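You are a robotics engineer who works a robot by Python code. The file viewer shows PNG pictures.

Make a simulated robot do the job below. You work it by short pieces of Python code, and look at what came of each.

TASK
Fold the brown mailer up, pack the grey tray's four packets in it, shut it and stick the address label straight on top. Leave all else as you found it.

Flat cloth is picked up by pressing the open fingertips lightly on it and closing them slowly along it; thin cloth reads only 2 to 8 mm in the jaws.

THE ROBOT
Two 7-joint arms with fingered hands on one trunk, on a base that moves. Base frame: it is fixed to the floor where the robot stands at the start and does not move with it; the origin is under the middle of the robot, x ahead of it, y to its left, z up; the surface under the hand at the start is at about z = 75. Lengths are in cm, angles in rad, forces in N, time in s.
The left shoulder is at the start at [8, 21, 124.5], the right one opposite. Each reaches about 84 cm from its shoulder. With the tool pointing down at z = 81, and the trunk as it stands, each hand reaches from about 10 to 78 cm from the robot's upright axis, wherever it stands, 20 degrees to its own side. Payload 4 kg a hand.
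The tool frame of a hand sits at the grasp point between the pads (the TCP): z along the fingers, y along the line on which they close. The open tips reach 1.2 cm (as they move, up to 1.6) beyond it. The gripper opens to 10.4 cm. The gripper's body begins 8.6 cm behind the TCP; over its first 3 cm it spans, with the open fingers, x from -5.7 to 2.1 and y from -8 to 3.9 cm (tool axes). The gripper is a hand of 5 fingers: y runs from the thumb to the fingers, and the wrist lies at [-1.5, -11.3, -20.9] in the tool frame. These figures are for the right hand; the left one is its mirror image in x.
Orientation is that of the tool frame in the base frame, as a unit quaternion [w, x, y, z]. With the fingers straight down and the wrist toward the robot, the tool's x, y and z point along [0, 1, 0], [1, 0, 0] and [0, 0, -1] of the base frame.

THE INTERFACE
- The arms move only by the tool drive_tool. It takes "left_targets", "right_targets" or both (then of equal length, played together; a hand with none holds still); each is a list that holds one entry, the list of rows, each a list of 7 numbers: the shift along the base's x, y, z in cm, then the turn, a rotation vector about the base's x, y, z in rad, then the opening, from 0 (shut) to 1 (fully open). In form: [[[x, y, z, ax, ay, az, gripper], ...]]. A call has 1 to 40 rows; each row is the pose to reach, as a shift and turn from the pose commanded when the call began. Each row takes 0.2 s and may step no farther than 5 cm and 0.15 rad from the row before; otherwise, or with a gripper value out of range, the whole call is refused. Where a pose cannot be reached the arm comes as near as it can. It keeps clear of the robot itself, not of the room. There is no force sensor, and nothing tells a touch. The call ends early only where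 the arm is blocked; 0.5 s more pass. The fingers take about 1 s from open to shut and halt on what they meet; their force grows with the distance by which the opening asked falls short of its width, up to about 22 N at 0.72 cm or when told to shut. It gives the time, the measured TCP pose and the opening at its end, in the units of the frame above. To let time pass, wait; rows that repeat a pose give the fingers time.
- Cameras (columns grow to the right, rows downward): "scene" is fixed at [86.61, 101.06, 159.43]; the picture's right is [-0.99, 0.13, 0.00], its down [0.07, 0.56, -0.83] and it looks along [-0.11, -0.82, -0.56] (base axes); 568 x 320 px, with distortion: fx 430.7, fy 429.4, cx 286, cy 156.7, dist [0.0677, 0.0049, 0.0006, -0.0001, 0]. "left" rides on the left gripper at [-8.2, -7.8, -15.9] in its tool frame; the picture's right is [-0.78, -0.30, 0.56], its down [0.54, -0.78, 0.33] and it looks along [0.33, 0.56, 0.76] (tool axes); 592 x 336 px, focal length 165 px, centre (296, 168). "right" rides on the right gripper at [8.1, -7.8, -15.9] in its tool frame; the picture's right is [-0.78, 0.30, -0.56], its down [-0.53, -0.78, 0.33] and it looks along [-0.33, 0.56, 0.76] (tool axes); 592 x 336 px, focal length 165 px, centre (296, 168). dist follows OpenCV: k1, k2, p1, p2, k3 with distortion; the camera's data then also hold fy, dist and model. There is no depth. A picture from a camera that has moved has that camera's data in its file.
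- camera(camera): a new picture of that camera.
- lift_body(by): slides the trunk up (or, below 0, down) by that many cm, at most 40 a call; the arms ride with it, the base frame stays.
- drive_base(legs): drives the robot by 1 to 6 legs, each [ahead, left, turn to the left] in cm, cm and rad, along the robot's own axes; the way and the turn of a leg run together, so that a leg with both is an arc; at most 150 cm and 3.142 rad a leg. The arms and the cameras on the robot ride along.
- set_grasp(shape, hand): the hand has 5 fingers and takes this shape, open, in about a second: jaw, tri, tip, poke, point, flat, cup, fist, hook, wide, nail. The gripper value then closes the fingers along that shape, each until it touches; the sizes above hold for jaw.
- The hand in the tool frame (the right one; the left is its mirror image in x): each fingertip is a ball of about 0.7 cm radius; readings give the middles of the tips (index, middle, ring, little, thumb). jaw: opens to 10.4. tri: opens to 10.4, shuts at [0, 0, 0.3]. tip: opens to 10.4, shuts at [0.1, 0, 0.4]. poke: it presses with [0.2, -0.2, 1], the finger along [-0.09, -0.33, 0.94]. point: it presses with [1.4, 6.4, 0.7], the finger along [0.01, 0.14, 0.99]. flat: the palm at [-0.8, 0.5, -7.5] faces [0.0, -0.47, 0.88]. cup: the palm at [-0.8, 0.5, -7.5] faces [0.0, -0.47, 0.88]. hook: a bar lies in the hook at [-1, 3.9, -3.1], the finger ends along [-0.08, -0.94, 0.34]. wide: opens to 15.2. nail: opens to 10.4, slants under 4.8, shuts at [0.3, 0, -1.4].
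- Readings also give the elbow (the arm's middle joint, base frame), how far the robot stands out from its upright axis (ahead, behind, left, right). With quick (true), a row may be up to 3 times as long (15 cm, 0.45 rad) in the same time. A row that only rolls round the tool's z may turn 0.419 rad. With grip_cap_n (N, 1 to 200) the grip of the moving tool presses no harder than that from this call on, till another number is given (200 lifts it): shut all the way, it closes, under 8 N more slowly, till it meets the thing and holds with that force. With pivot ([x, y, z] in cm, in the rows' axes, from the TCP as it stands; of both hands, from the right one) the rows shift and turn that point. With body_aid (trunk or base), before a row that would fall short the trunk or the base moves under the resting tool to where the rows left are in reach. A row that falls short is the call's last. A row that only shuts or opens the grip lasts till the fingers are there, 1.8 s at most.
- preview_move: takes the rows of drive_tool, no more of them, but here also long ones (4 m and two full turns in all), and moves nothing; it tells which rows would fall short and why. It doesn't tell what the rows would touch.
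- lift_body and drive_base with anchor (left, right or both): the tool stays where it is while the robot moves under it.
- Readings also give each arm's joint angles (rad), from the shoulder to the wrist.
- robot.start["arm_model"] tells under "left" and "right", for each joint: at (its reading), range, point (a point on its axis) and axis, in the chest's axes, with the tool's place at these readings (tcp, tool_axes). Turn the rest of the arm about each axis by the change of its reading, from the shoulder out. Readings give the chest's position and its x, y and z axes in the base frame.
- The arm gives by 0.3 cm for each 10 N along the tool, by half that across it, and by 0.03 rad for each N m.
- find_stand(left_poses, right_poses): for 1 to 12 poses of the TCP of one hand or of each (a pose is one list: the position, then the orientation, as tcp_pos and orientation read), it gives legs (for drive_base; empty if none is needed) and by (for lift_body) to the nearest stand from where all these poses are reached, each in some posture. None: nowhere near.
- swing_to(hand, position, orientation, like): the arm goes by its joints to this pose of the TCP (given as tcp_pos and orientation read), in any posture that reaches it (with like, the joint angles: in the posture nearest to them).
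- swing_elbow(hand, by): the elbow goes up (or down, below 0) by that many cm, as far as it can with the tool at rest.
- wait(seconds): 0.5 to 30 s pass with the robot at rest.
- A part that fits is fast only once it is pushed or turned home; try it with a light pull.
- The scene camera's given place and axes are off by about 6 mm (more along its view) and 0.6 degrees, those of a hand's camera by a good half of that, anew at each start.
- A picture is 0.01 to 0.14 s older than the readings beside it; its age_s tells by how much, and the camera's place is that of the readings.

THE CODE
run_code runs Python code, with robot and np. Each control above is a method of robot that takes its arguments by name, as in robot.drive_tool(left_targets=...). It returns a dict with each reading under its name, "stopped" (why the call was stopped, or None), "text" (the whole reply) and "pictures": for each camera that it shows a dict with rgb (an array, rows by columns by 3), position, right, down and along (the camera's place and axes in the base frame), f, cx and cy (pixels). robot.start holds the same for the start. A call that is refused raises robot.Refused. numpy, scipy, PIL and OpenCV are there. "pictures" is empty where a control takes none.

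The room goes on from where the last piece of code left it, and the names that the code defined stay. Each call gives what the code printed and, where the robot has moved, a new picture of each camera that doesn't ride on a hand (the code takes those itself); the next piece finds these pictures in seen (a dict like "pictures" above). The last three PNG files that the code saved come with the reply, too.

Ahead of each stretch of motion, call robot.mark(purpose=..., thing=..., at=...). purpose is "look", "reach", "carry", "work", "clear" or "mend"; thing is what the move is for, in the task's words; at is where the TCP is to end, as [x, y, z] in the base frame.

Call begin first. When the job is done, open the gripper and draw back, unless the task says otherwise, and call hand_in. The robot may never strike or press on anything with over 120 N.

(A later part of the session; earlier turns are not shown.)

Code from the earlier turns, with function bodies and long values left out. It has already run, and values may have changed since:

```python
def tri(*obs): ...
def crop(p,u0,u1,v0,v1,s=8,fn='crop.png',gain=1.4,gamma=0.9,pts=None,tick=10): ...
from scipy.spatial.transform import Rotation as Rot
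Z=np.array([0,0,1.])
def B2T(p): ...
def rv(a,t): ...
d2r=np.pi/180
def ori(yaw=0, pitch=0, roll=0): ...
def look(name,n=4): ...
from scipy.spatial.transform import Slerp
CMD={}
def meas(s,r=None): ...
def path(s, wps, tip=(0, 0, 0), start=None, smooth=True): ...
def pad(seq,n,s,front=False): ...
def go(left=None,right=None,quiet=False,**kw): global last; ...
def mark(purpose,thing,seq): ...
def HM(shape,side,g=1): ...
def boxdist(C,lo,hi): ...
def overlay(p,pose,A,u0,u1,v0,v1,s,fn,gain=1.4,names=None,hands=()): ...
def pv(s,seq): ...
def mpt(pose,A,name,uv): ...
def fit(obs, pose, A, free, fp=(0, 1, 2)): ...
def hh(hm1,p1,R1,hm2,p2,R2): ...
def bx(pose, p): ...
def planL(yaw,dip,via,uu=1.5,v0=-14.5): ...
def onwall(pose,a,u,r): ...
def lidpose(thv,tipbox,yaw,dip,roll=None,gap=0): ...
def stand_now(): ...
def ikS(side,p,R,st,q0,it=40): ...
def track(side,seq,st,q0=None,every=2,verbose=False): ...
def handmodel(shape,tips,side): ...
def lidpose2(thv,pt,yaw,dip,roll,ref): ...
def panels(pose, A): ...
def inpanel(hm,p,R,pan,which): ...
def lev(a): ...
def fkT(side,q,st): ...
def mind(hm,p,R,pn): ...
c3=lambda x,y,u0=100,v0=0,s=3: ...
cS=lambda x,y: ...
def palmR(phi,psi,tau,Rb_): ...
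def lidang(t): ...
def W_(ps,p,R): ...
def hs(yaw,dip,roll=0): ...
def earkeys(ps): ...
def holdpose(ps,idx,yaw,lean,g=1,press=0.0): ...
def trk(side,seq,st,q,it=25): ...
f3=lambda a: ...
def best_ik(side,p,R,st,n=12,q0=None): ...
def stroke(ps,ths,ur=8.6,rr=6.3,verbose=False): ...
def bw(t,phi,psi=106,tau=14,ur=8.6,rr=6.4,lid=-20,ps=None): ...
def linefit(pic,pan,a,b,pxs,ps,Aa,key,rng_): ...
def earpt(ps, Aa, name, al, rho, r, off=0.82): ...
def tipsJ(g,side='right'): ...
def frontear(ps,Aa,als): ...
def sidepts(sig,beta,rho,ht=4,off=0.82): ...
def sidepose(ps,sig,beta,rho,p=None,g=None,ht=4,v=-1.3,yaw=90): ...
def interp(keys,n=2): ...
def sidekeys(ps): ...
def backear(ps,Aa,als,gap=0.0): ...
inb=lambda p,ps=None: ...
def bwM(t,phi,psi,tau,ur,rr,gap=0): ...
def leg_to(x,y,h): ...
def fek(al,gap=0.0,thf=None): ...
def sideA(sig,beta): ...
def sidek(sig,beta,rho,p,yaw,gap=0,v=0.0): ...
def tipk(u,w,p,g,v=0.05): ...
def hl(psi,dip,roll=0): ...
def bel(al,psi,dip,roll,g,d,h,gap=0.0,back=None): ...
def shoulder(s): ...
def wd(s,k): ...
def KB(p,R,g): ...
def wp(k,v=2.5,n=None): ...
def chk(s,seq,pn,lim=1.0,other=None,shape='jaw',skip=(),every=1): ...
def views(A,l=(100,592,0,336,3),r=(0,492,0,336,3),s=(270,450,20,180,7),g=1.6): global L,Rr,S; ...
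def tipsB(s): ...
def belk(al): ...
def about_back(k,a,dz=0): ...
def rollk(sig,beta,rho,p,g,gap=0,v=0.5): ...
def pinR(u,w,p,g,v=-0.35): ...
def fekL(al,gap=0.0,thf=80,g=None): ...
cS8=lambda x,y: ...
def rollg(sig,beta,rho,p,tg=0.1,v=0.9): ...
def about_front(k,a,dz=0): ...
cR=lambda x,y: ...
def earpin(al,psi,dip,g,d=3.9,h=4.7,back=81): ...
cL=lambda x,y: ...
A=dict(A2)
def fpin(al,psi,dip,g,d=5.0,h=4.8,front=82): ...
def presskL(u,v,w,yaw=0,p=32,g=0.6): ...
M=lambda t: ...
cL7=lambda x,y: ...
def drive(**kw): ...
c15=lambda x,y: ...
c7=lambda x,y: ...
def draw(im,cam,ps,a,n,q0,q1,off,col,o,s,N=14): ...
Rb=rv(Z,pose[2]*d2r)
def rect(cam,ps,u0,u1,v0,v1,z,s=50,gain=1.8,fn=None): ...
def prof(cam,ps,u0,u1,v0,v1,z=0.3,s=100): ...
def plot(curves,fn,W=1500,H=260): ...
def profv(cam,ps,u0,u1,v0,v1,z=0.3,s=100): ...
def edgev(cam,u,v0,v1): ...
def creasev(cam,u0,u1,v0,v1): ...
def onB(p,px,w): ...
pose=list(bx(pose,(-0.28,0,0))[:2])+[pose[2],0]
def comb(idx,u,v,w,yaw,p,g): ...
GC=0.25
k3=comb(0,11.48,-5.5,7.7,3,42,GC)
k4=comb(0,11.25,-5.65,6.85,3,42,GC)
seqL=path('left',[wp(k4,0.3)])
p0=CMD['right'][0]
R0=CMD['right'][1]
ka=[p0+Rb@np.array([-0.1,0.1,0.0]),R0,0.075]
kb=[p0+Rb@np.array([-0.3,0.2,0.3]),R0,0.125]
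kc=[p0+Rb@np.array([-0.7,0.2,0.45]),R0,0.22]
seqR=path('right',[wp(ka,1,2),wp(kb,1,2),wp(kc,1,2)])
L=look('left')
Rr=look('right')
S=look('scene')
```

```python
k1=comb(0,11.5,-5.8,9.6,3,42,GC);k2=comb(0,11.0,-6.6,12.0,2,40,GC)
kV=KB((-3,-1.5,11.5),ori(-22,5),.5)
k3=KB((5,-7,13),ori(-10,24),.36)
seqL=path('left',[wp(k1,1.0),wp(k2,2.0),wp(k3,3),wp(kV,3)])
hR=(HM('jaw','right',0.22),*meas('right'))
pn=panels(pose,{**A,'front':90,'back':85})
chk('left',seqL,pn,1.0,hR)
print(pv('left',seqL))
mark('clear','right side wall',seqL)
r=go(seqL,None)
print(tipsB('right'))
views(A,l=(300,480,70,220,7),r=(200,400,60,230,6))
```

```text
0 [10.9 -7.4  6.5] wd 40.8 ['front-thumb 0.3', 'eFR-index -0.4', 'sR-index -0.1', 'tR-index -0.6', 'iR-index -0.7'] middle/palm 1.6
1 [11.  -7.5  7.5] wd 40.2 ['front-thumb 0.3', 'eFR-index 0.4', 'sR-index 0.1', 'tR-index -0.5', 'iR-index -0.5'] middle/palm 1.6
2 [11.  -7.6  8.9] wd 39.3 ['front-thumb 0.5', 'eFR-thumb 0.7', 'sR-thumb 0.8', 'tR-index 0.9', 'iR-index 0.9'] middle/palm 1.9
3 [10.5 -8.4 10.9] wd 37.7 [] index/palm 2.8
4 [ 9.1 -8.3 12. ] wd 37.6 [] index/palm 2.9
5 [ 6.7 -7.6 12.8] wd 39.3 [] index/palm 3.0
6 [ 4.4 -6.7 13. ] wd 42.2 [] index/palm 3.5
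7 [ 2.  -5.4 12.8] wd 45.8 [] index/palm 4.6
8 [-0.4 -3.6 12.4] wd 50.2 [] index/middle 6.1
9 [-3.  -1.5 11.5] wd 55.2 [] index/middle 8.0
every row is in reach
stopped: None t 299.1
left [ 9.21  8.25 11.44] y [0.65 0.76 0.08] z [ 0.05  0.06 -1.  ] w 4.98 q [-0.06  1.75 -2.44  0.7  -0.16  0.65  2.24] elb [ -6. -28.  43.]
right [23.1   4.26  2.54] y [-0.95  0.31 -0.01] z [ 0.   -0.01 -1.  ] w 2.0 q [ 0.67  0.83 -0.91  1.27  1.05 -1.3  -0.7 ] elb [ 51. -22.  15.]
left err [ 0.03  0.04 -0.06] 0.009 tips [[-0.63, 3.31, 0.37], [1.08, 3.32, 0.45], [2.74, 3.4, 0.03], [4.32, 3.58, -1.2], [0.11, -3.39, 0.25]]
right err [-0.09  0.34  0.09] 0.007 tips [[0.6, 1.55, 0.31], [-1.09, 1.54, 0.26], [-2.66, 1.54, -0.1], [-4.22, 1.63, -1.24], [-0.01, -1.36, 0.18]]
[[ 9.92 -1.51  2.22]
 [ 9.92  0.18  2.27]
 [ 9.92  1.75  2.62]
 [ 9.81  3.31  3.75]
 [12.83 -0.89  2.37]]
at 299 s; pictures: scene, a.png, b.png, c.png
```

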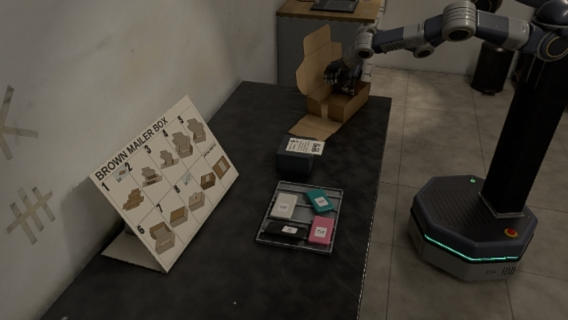

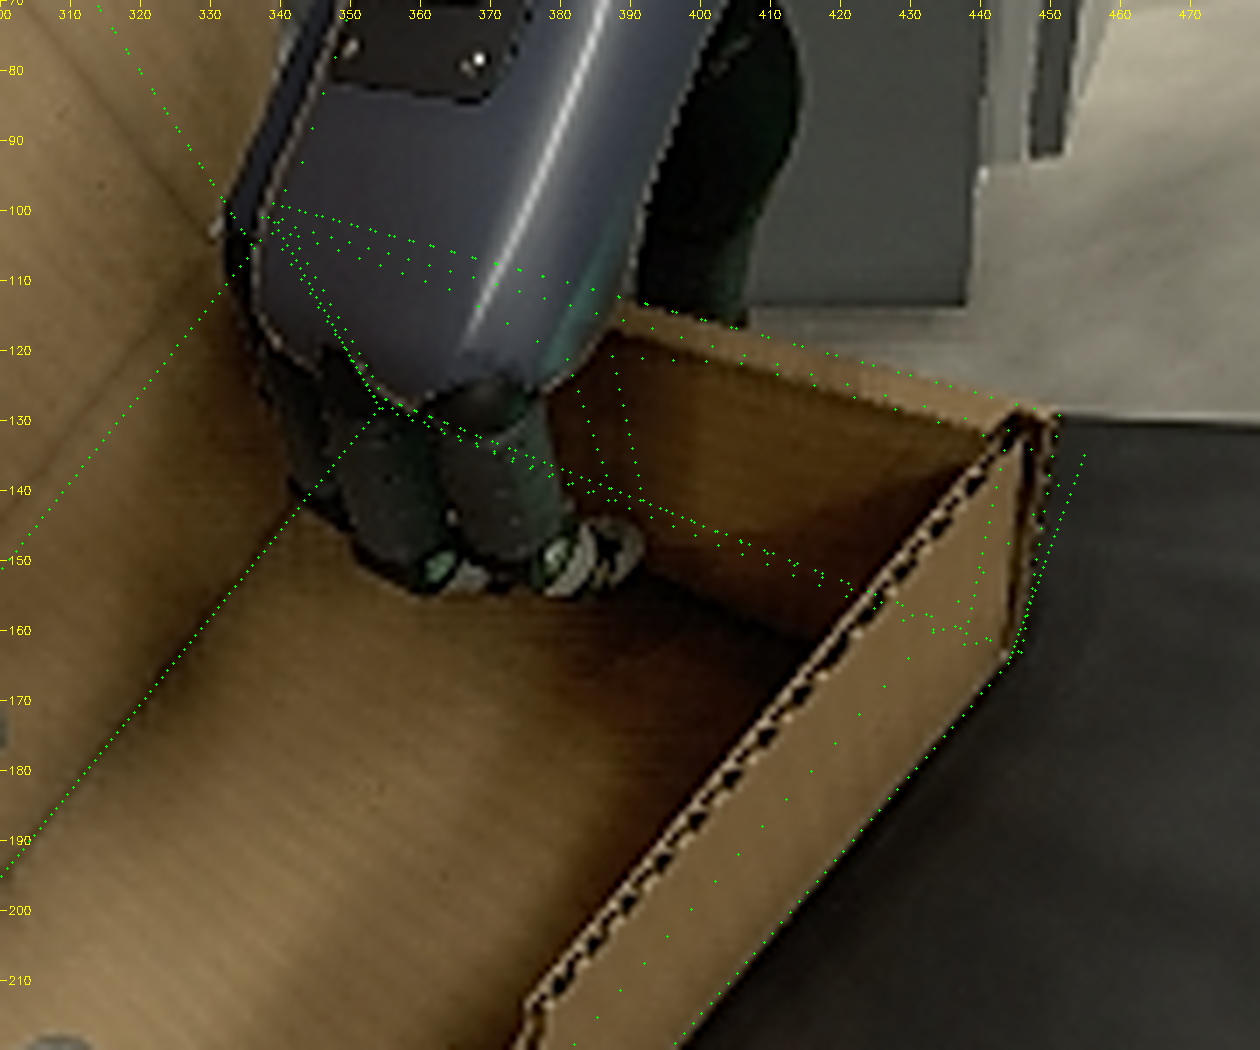

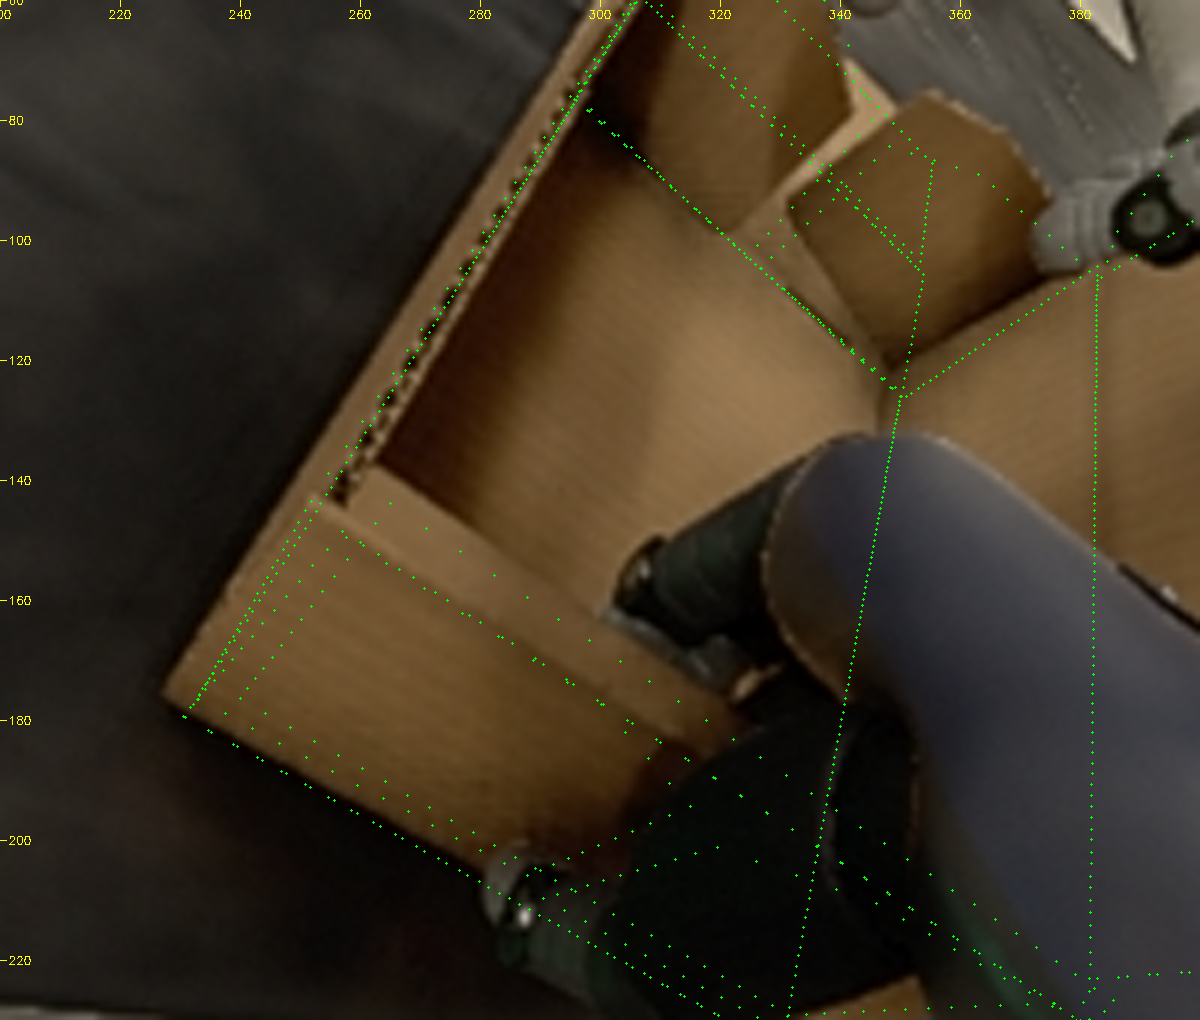

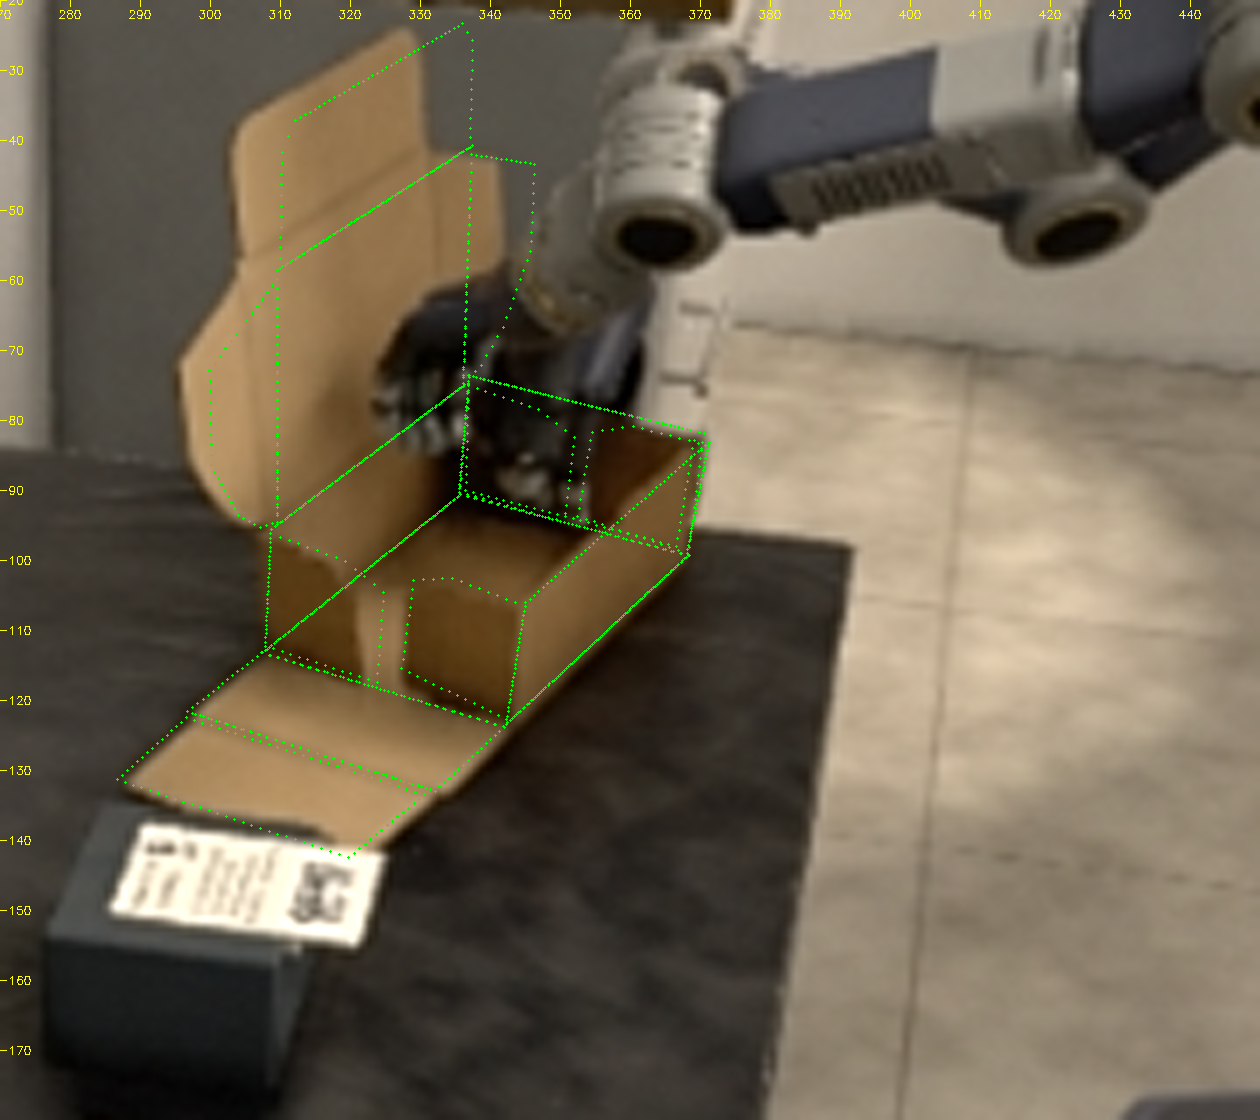

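```python
crop(L,370,460,105,180,14,'a.png',3.2)
for nm,px,w in (('foot1',(395,152.5),0.45),('foot2',(415,161),0.45),('outer bottom corner',(444.5,164),0.1),('strip far edge1',(400,115),8.1),('strip far edge2',(440,127.3),8.1),('strip near edge1',(400,121),8.0),('strip near2',(438,132.5),8.0),('outer top',(451,129.5),7.95)):
    print(nm,onB(L,px,w))
for nm,a,b in (('side top',(451,129.5),(252.3,142.3)),('bottom',(444.5,164),(227,175.5)),('strip inner',(443,131),(262.5,136.8))):
    X,e=tri((L,*a),(Rr,*b));print(nm,inb(B2T(X)).round(2),e)
print(inb(B2T(L['position'])),inb(B2T(Rr['position'])))
crop(Rr,215,335,110,220,10,'b.png',2.0)
```

```text
foot1 [10.5  -1.81  0.45]
foot2 [10.54 -4.82  0.45]
outer bottom corner [11.89 -7.7   0.1 ]
strip far edge1 [12.11 -2.57  8.1 ]
strip far edge2 [11.94 -6.87  8.1 ]
strip near edge1 [11.44 -3.01  8.  ]
strip near2 [11.41 -7.01  8.  ]
outer top [12.11 -7.72  7.95]
side top [11.97 -8.04  8.22] [array([3.2, 0.7]), array([3.3, 1.3])]
bottom [11.91 -8.    0.17] [array([2.8, 0.7]), array([2.7, 0.8])]
strip inner [11.35 -7.69  8.64] [array([2.8, 0.7]), array([3. , 1.2])]
[  0.90806887 -12.84461055  26.84633057] [19.07268487 -8.71201549 18.35951298]
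at 299 s; pictures: a.png, b.png
```

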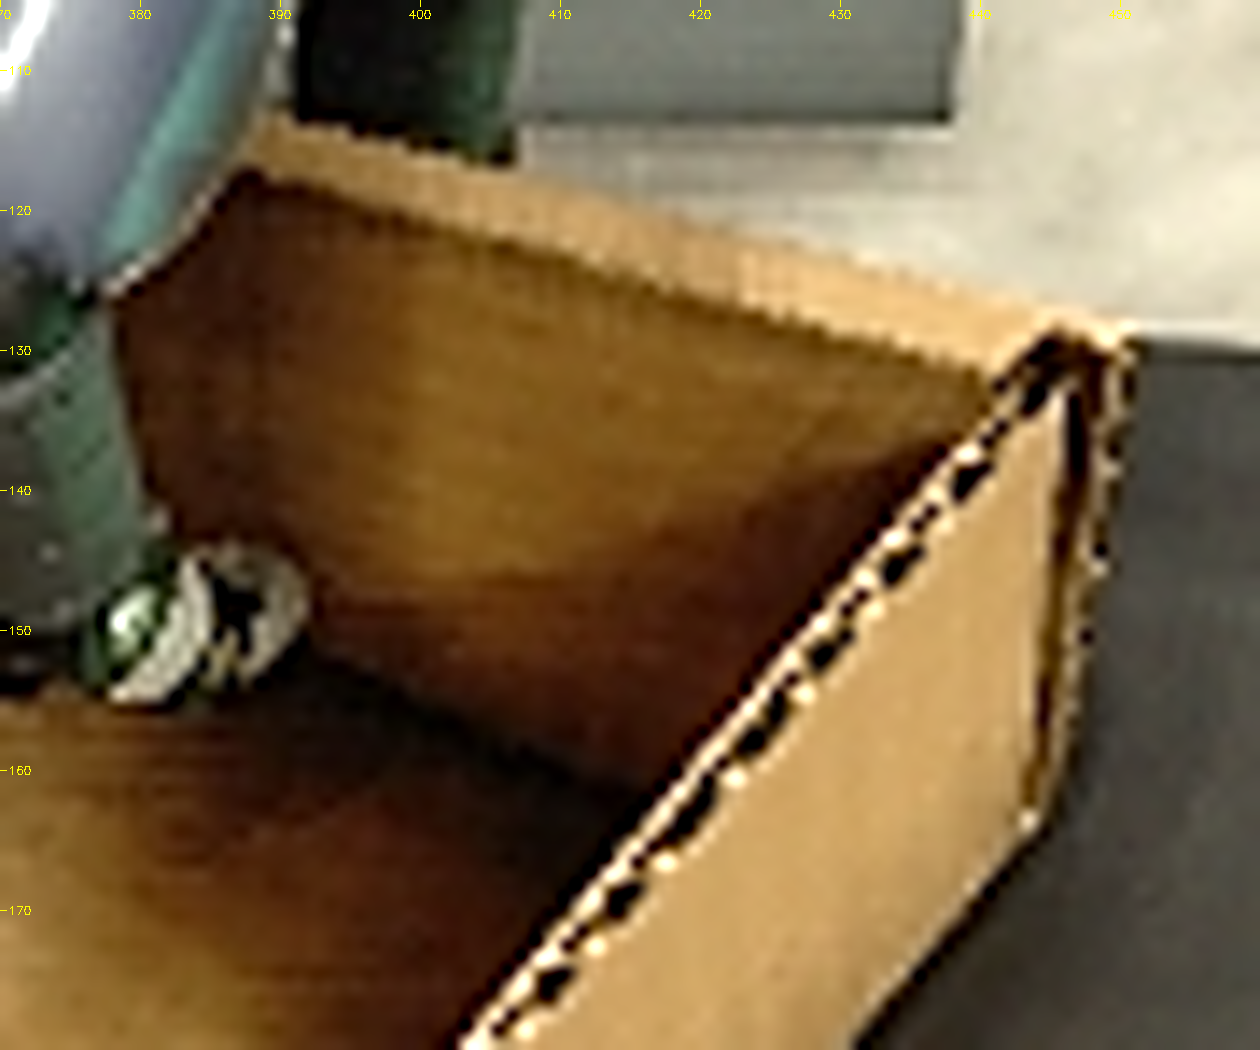

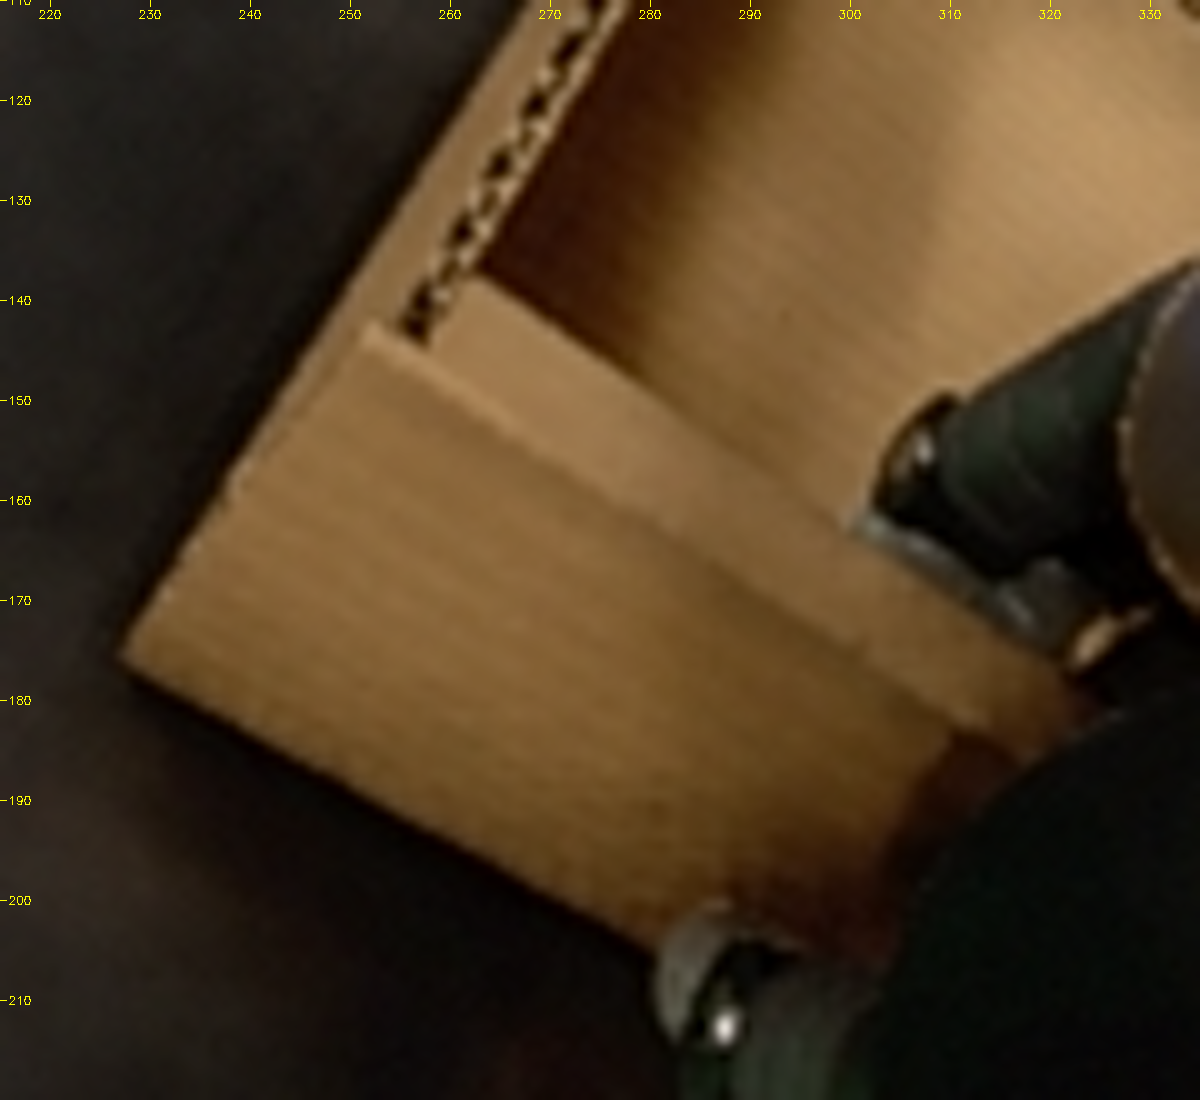

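```python
A.update(front=91,back=84.5,eBL=77,eFL=95)
overlay(L,pose,A,200,470,100,336,5,'a.png',1.8)
overlay(Rr,pose,A,210,480,20,250,5,'b.png',1.8)
overlay(S,pose,A,280,390,15,150,8,'c.png',1.8)
```

```text
at 299 s; pictures: a.png, b.png, c.png
```

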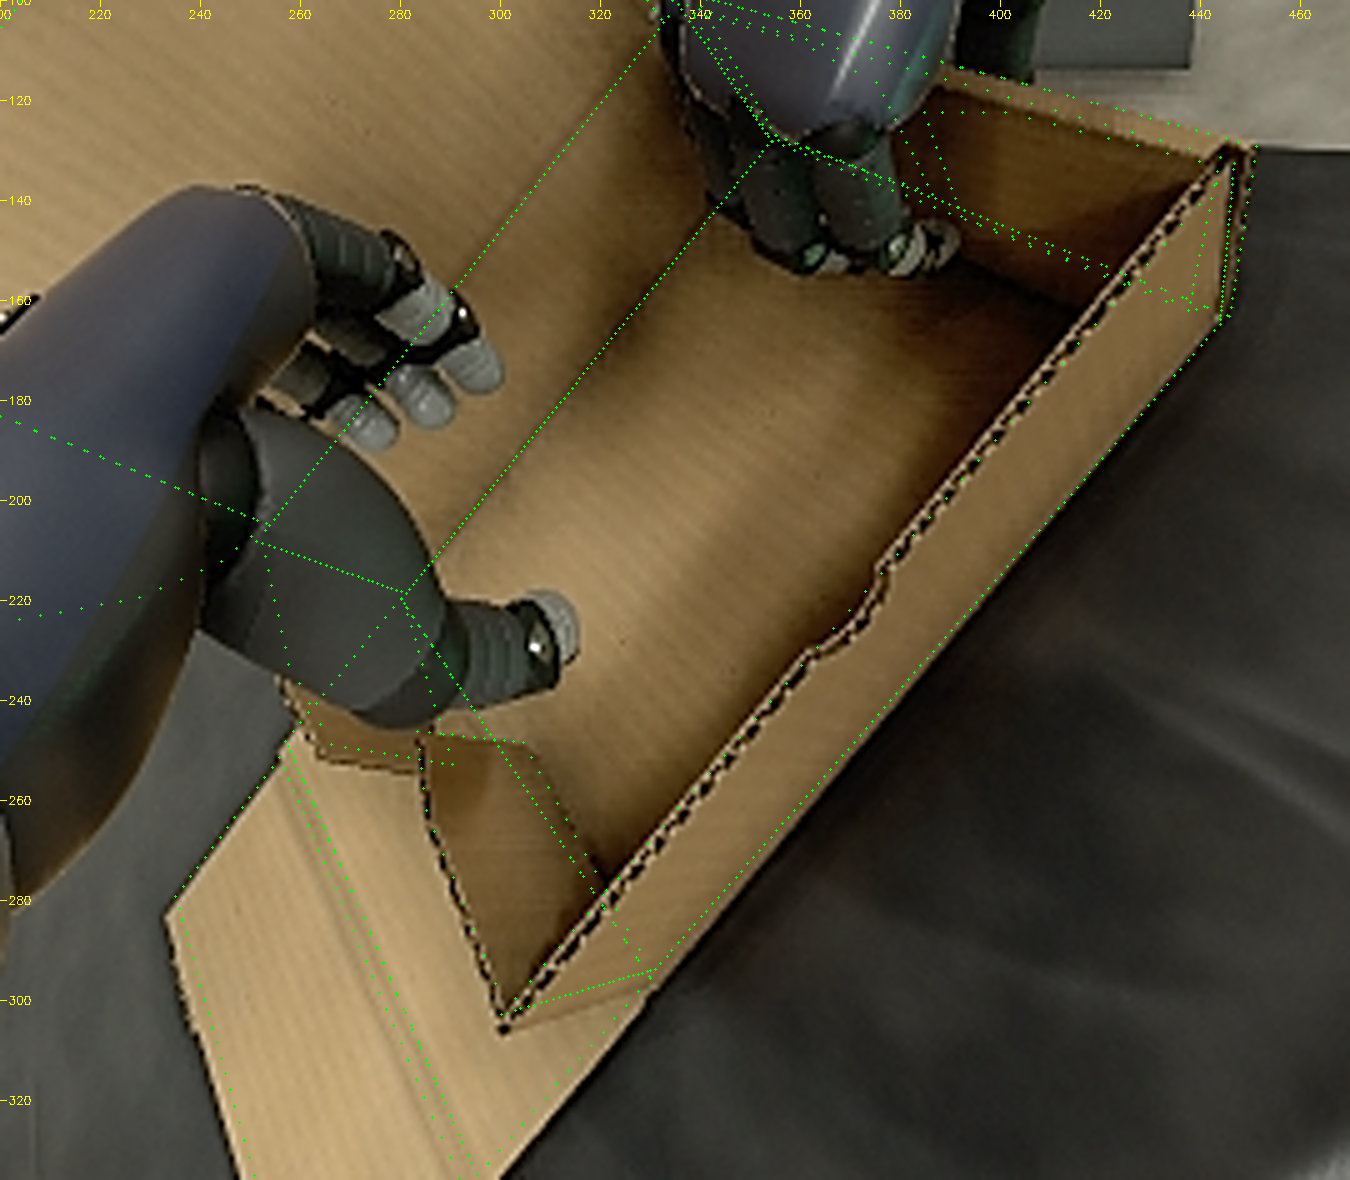

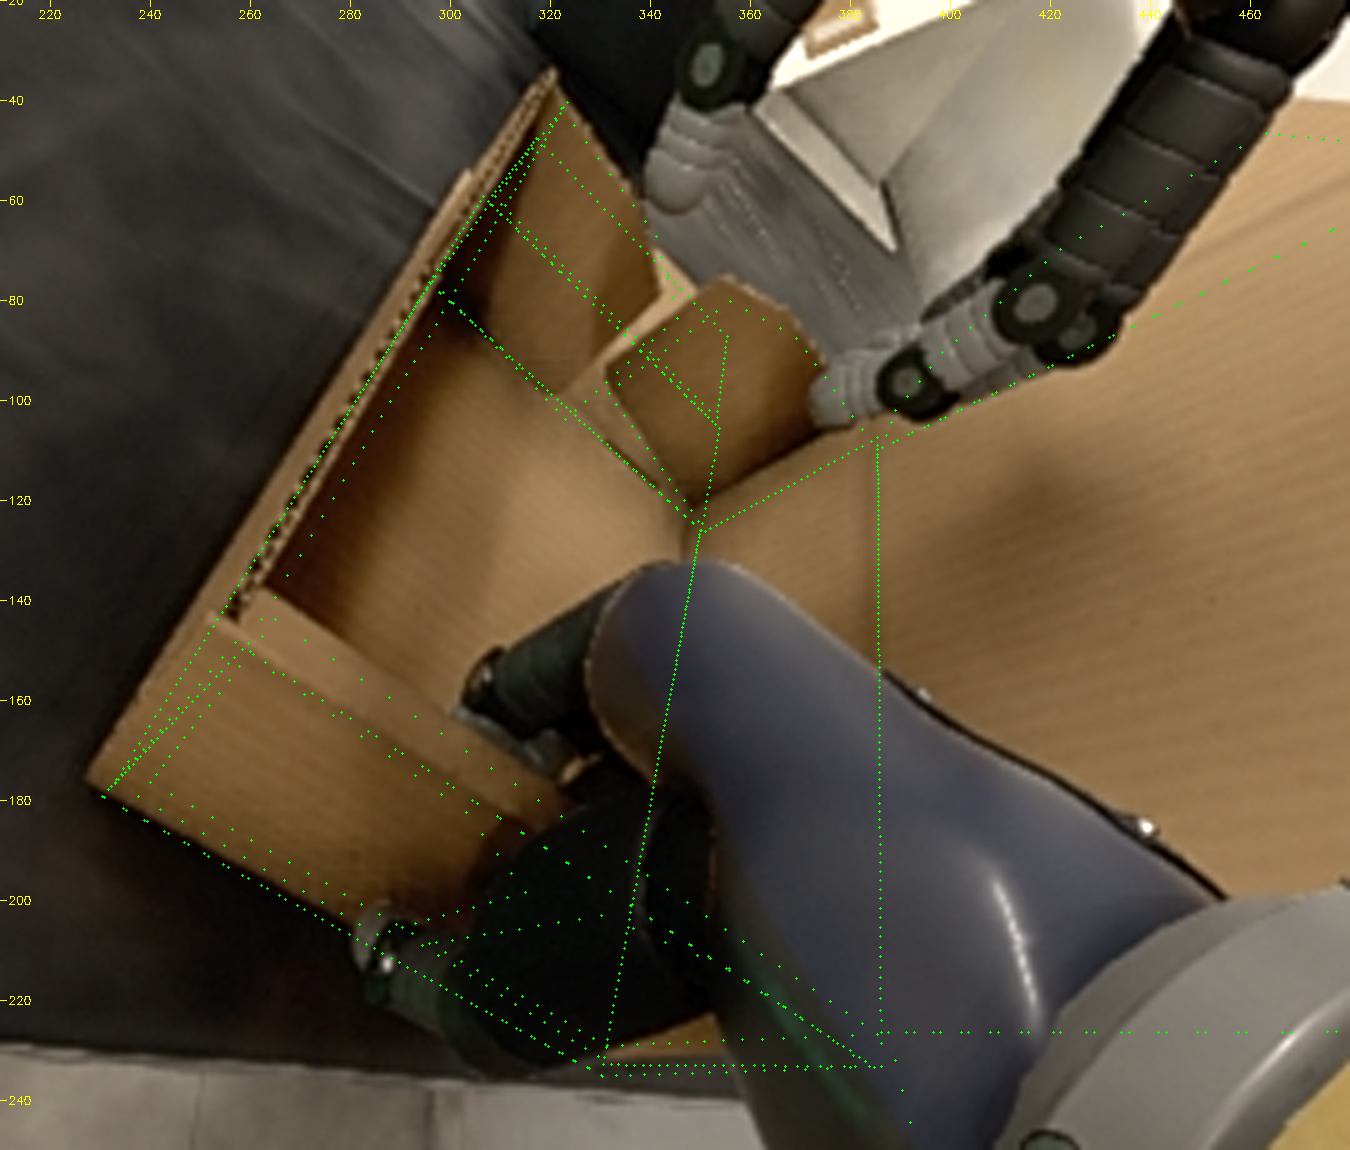

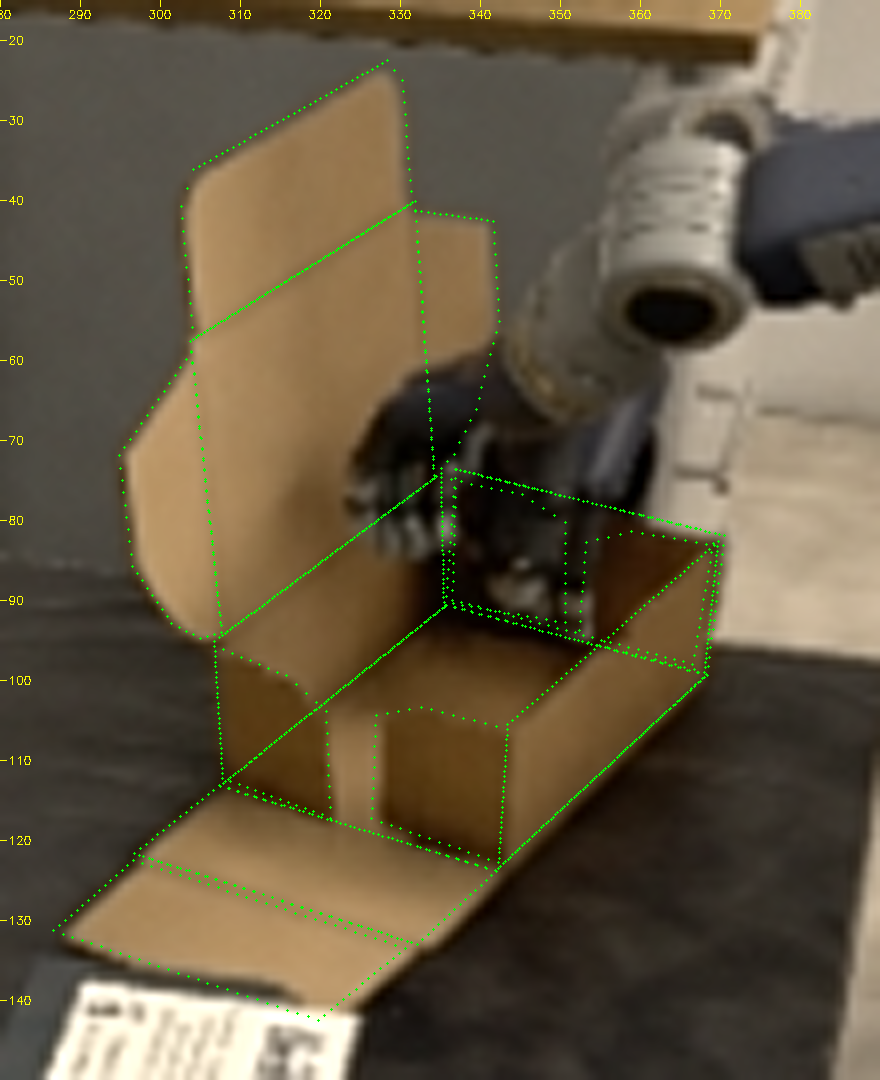

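```python
pose=list(bx(pose,(-0.33,-0.25,0))[:2])+[pose[2]+0.9,0];Rb=rv(Z,pose[2]*d2r)
print(tipsB('right'),inb(meas('right')[0]),inb(CMD['right'][0]))
pn=panels(pose,A)
kE,pnE=earpin(84,87,63,0.42,d=4.4,h=5.3,back=85)
kEu=[kE[0]+Z*5.0+Rb@np.array([0,-1.5,0]),Rb@hl(80,66),0.42]
seqL=path('left',[wp(kEu,3),wp(kE,2.0)])
chk('left',seqL[-4:],pn,1.2)
kR=pinR(12.1,2.45,0,0.0,v=-0.95)
seqR=path('right',[wp([kR[0],kR[1],0.11],1,4),wp(kR,1,2)]);seqR=pad(seqR,len(seqL),'right')
t=pv('left',seqL);print(t,pv('right',seqR))
if t.startswith('every'):
    mark('reach','back wall, by its left ear',seqL)
    r=go(seqL,seqR,grip_cap_n=6)
    print(tipsB('right'))
    views(A,l=(200,480,60,336,4),r=(200,480,20,250,4),s=(280,390,15,150,7))
```

```text
[[10.23 -1.42  2.22]
 [10.26  0.27  2.27]
 [10.28  1.84  2.62]
 [10.2   3.4   3.75]
 [13.15 -0.85  2.37]] [11.78471457 -0.83957773  2.54      ] [11.97359887 -1.13821354  2.45      ]
0 [-12.2   2.2  10.7] wd 55.9 [] 
1 [-12.3   2.7  10. ] wd 56.7 [] 
2 [-12.3   3.2   8. ] wd 57.6 [] 
3 [-12.3   3.8   5.7] wd 58.6 ['eBL-ring 1.2'] 
left hand would fall short: row 6, 7, 8, 9, 10, 11, 12, 13, 14, 15, 16, 17 (row 6: joint 3, 7 at its end (1 is at the shoulder); short by 0.7 cm and 0.157 rad; another posture of the arm reaches the last pose; with body_aid the robot looks for a place from whi every row is in reach
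at 299 s; pictures: scene
```

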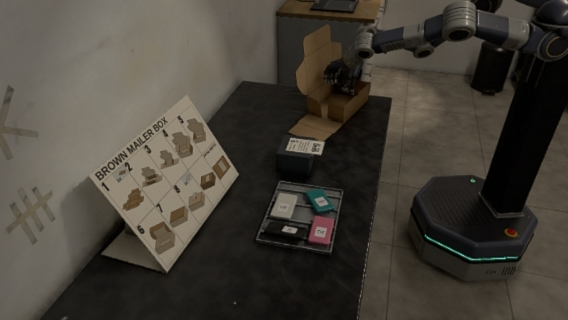

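```python
Rkm=Slerp([0,1],Rot.from_matrix([Rb@hl(80,60),Rb@ori(3,42)]))
for f,pos in ((0.55,(-6,-4,12.5)),(0.7,(-5,-4,12.5)),(0.85,(-4,-4,12.5)),(0.7,(-4,-6,13)),(0.4,(-8,-3,12.5))):
    km=[bx(pose,pos),Rkm(f).as_matrix(),0.42]
    seqL=path('left',[wp(km,3),wp(kEu,3),wp(kE,2.0)])
    print(f,pos,len(seqL),pv('left',seqL))
```

```text
0.55 (-6, -4, 12.5) 18 every row is in reach
0.7 (-5, -4, 12.5) 18 every row is in reach
0.85 (-4, -4, 12.5) 19 every row is in reach
0.7 (-4, -6, 13) 18 every row is in reach
0.4 (-8, -3, 12.5) 17 left hand would fall short: row 5, 6 (row 5: joint 3, 7 at its end (1 is at the shoulder); short by 0.2 cm and 0.07 rad; another posture of the arm reaches the last pose; with body_aid the robot looks for a place from which the rows are in reach)
at 299 s; pictures: scene
```

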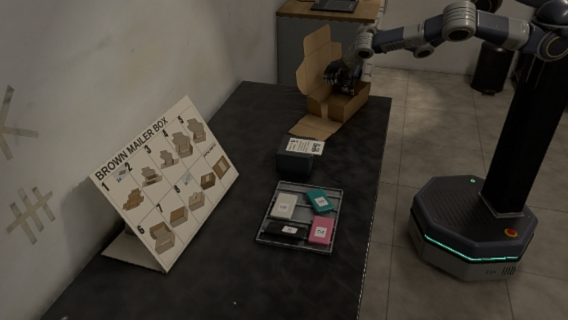

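```python
km=[bx(pose,(-6,-3.5,12.5)),Rkm(0.65).as_matrix(),0.42]
seqL=path('left',[wp(km,3),wp(kEu,3),wp(kE,2.0)])
chk('left',seqL,pn,1.2,every=2)
seqR=path('right',[wp([kR[0],kR[1],0.11],1,4),wp(kR,1,2)]);seqR=pad(seqR,len(seqL),'right')
t=pv('left',seqL);print(t)
if t.startswith('every'):
    mark('reach','back wall, by its left ear',seqL)
    r=go(seqL,seqR,grip_cap_n=6)
    print(tipsB('right'))
    views(A,l=(200,480,60,336,4),r=(200,480,20,250,4),s=(280,390,15,150,7))
```

```text
0 [-3.  -1.7 11.8] wd 52.4 [] 
2 [-3.6 -2.4 12.2] wd 48.4 [] 
4 [-4.5 -2.9 12.4] wd 45.4 [] 
6 [-5.4 -3.3 12.5] wd 43.5 [] 
8 [-6.5 -3.4 12.5] wd 43.3 [] 
10 [-8.5 -2.1 12.2] wd 46.1 [] 
12 [-10.8   0.1  11.7] wd 50.7 [] 
14 [-12.2   2.1  10.8] wd 55.6 [] 
16 [-12.4   3.3   8. ] wd 57.6 [] 
17 [-12.3   3.8   5.7] wd 58.6 ['eBL-ring 1.2'] 
every row is in reach
stopped: None t 304.1
left [ 1.7  16.03  5.71] y [-0.94  0.35 -0.  ] z [ 0.16  0.42 -0.89] w 4.44 q [-0.3   1.41 -1.95  0.3   1.13 -0.92  1.96] elb [ -0. -26.  32.]
right [23.35  4.34  2.62] y [-0.95  0.3  -0.  ] z [ 0.   -0.01 -1.  ] w 1.47 q [ 0.67  0.83 -0.91  1.27  1.06 -1.31 -0.71] elb [ 51. -22.  15.]
left err [0.18 0.19 0.05] 0.005 tips [[-0.58, 2.83, 0.38], [1.11, 2.94, 0.42], [2.68, 2.95, -0.01], [4.25, 3.22, -1.24], [0.0, -2.97, 0.35]]
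right err [-0.02  0.28  0.17] 0.007 tips [[0.7, 1.19, 0.3], [-1.07, 1.37, 0.24], [-2.73, 1.16, -0.02], [-4.29, 1.14, -1.17], [0.11, -0.9, 0.09]]
[[10.81 -1.39  2.32]
 [10.63  0.39  2.37]
 [10.85  2.05  2.62]
 [10.87  3.61  3.76]
 [12.9  -0.8   2.53]]
at 304 s; pictures: scene, a.png, b.png, c.png
```

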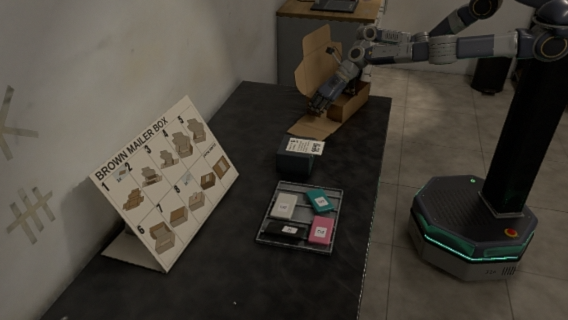

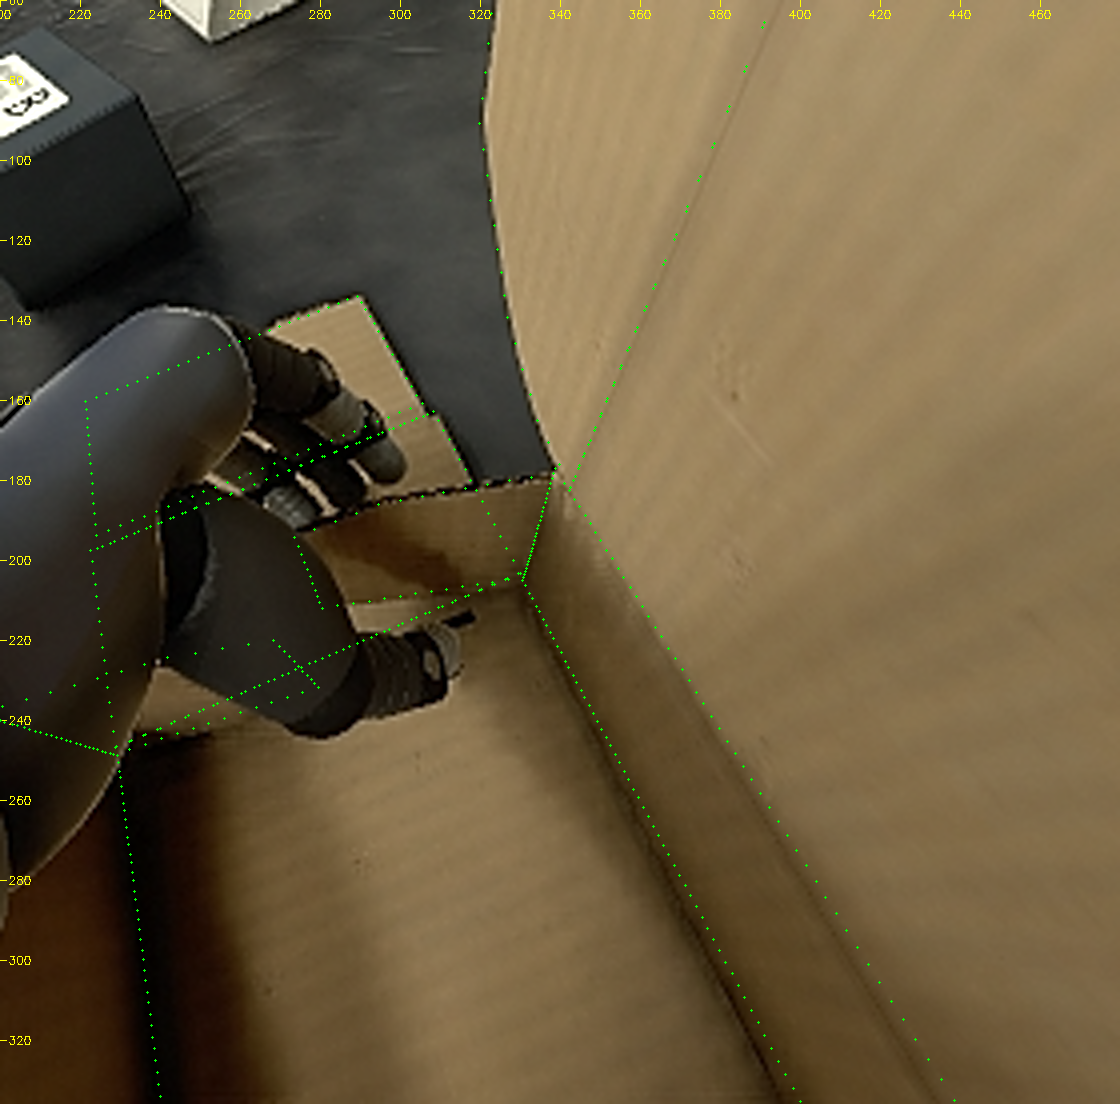

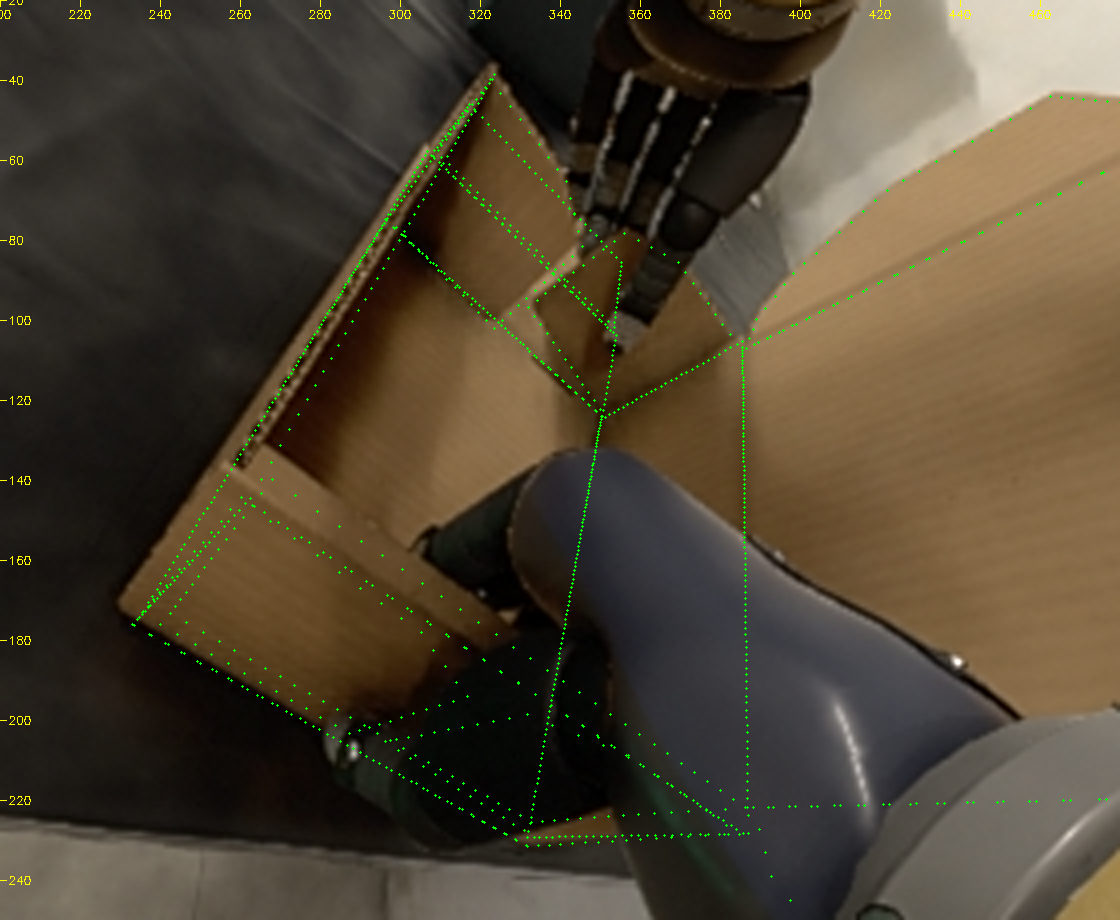

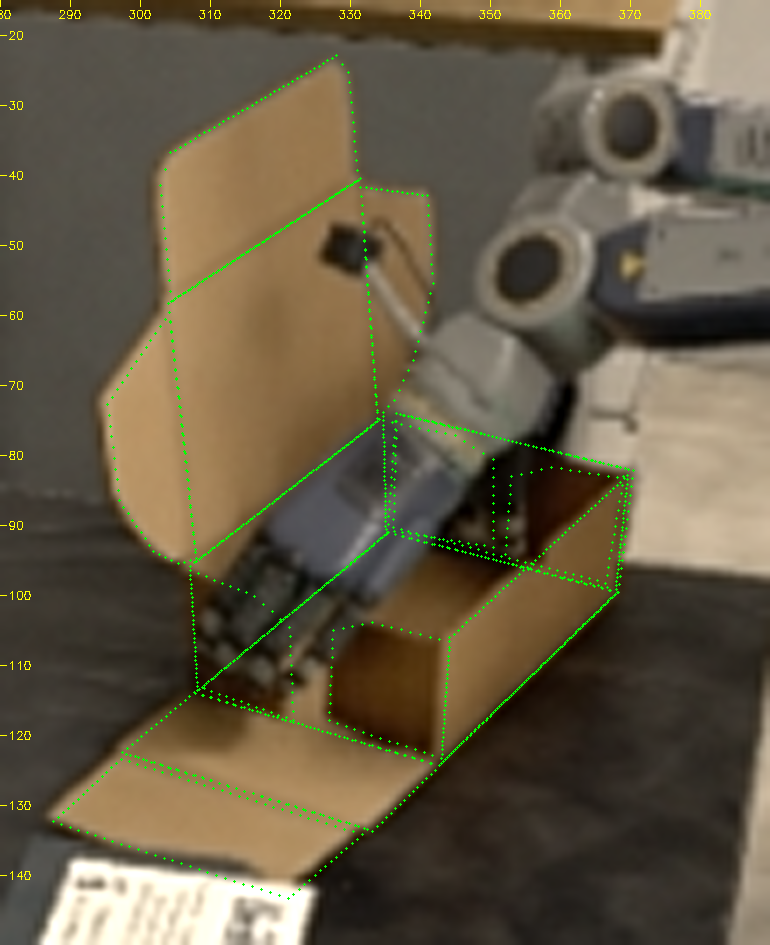

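```python
kC,_=earpin(88,87,63,0.0,d=4.4,h=5.3,back=85)
seq=path('left',[wp(kC,1,5)])+[kC]
seq+=[about_back(kC,a,-0.1*a/7.5) for a in (2,4,6,7.3)]
print(pv('left',seq))
mark('work','back wall: stand it upright',seq)
r=go(seq,None,grip_cap_n=14)
print(tipsB('right'))
A.update(back=90.5,eBL=90)
views(A,l=(200,480,60,336,4),r=(200,480,20,250,4),s=(280,390,15,150,7))
```

```text
every row is in reach
stopped: None t 308.2
left [ 1.71 15.03  5.03] y [-0.94  0.35  0.  ] z [ 0.19  0.53 -0.83] w 0.72 q [-0.18  1.44 -2.08  0.57  1.   -0.86  2.31] elb [ -4. -26.  34.]
right [23.34  4.35  2.61] y [-0.95  0.3  -0.01] z [ 0.   -0.01 -1.  ] w 1.27 q [ 0.67  0.83 -0.91  1.26  1.06 -1.31 -0.72] elb [ 51. -22.  16.]
left err [ 0.1  -0.05  0.01] 0.004 tips [[-0.61, 0.8, 0.34], [1.06, 0.81, 0.24], [2.83, 0.84, -0.02], [4.3, 0.73, -1.18], [-0.11, -0.58, 0.13]]
right err [-0.02  0.29  0.16] 0.008 tips [[0.54, 1.27, 0.31], [-1.07, 1.37, 0.24], [-2.73, 1.16, -0.02], [-4.25, 1.13, -1.15], [-0.1, -1.01, 0.22]]
[[10.72 -1.22  2.29]
 [10.63  0.39  2.36]
 [10.84  2.05  2.61]
 [10.87  3.58  3.74]
 [13.   -0.58  2.4 ]]
at 308 s; pictures: scene, a.png, b.png, c.png
```

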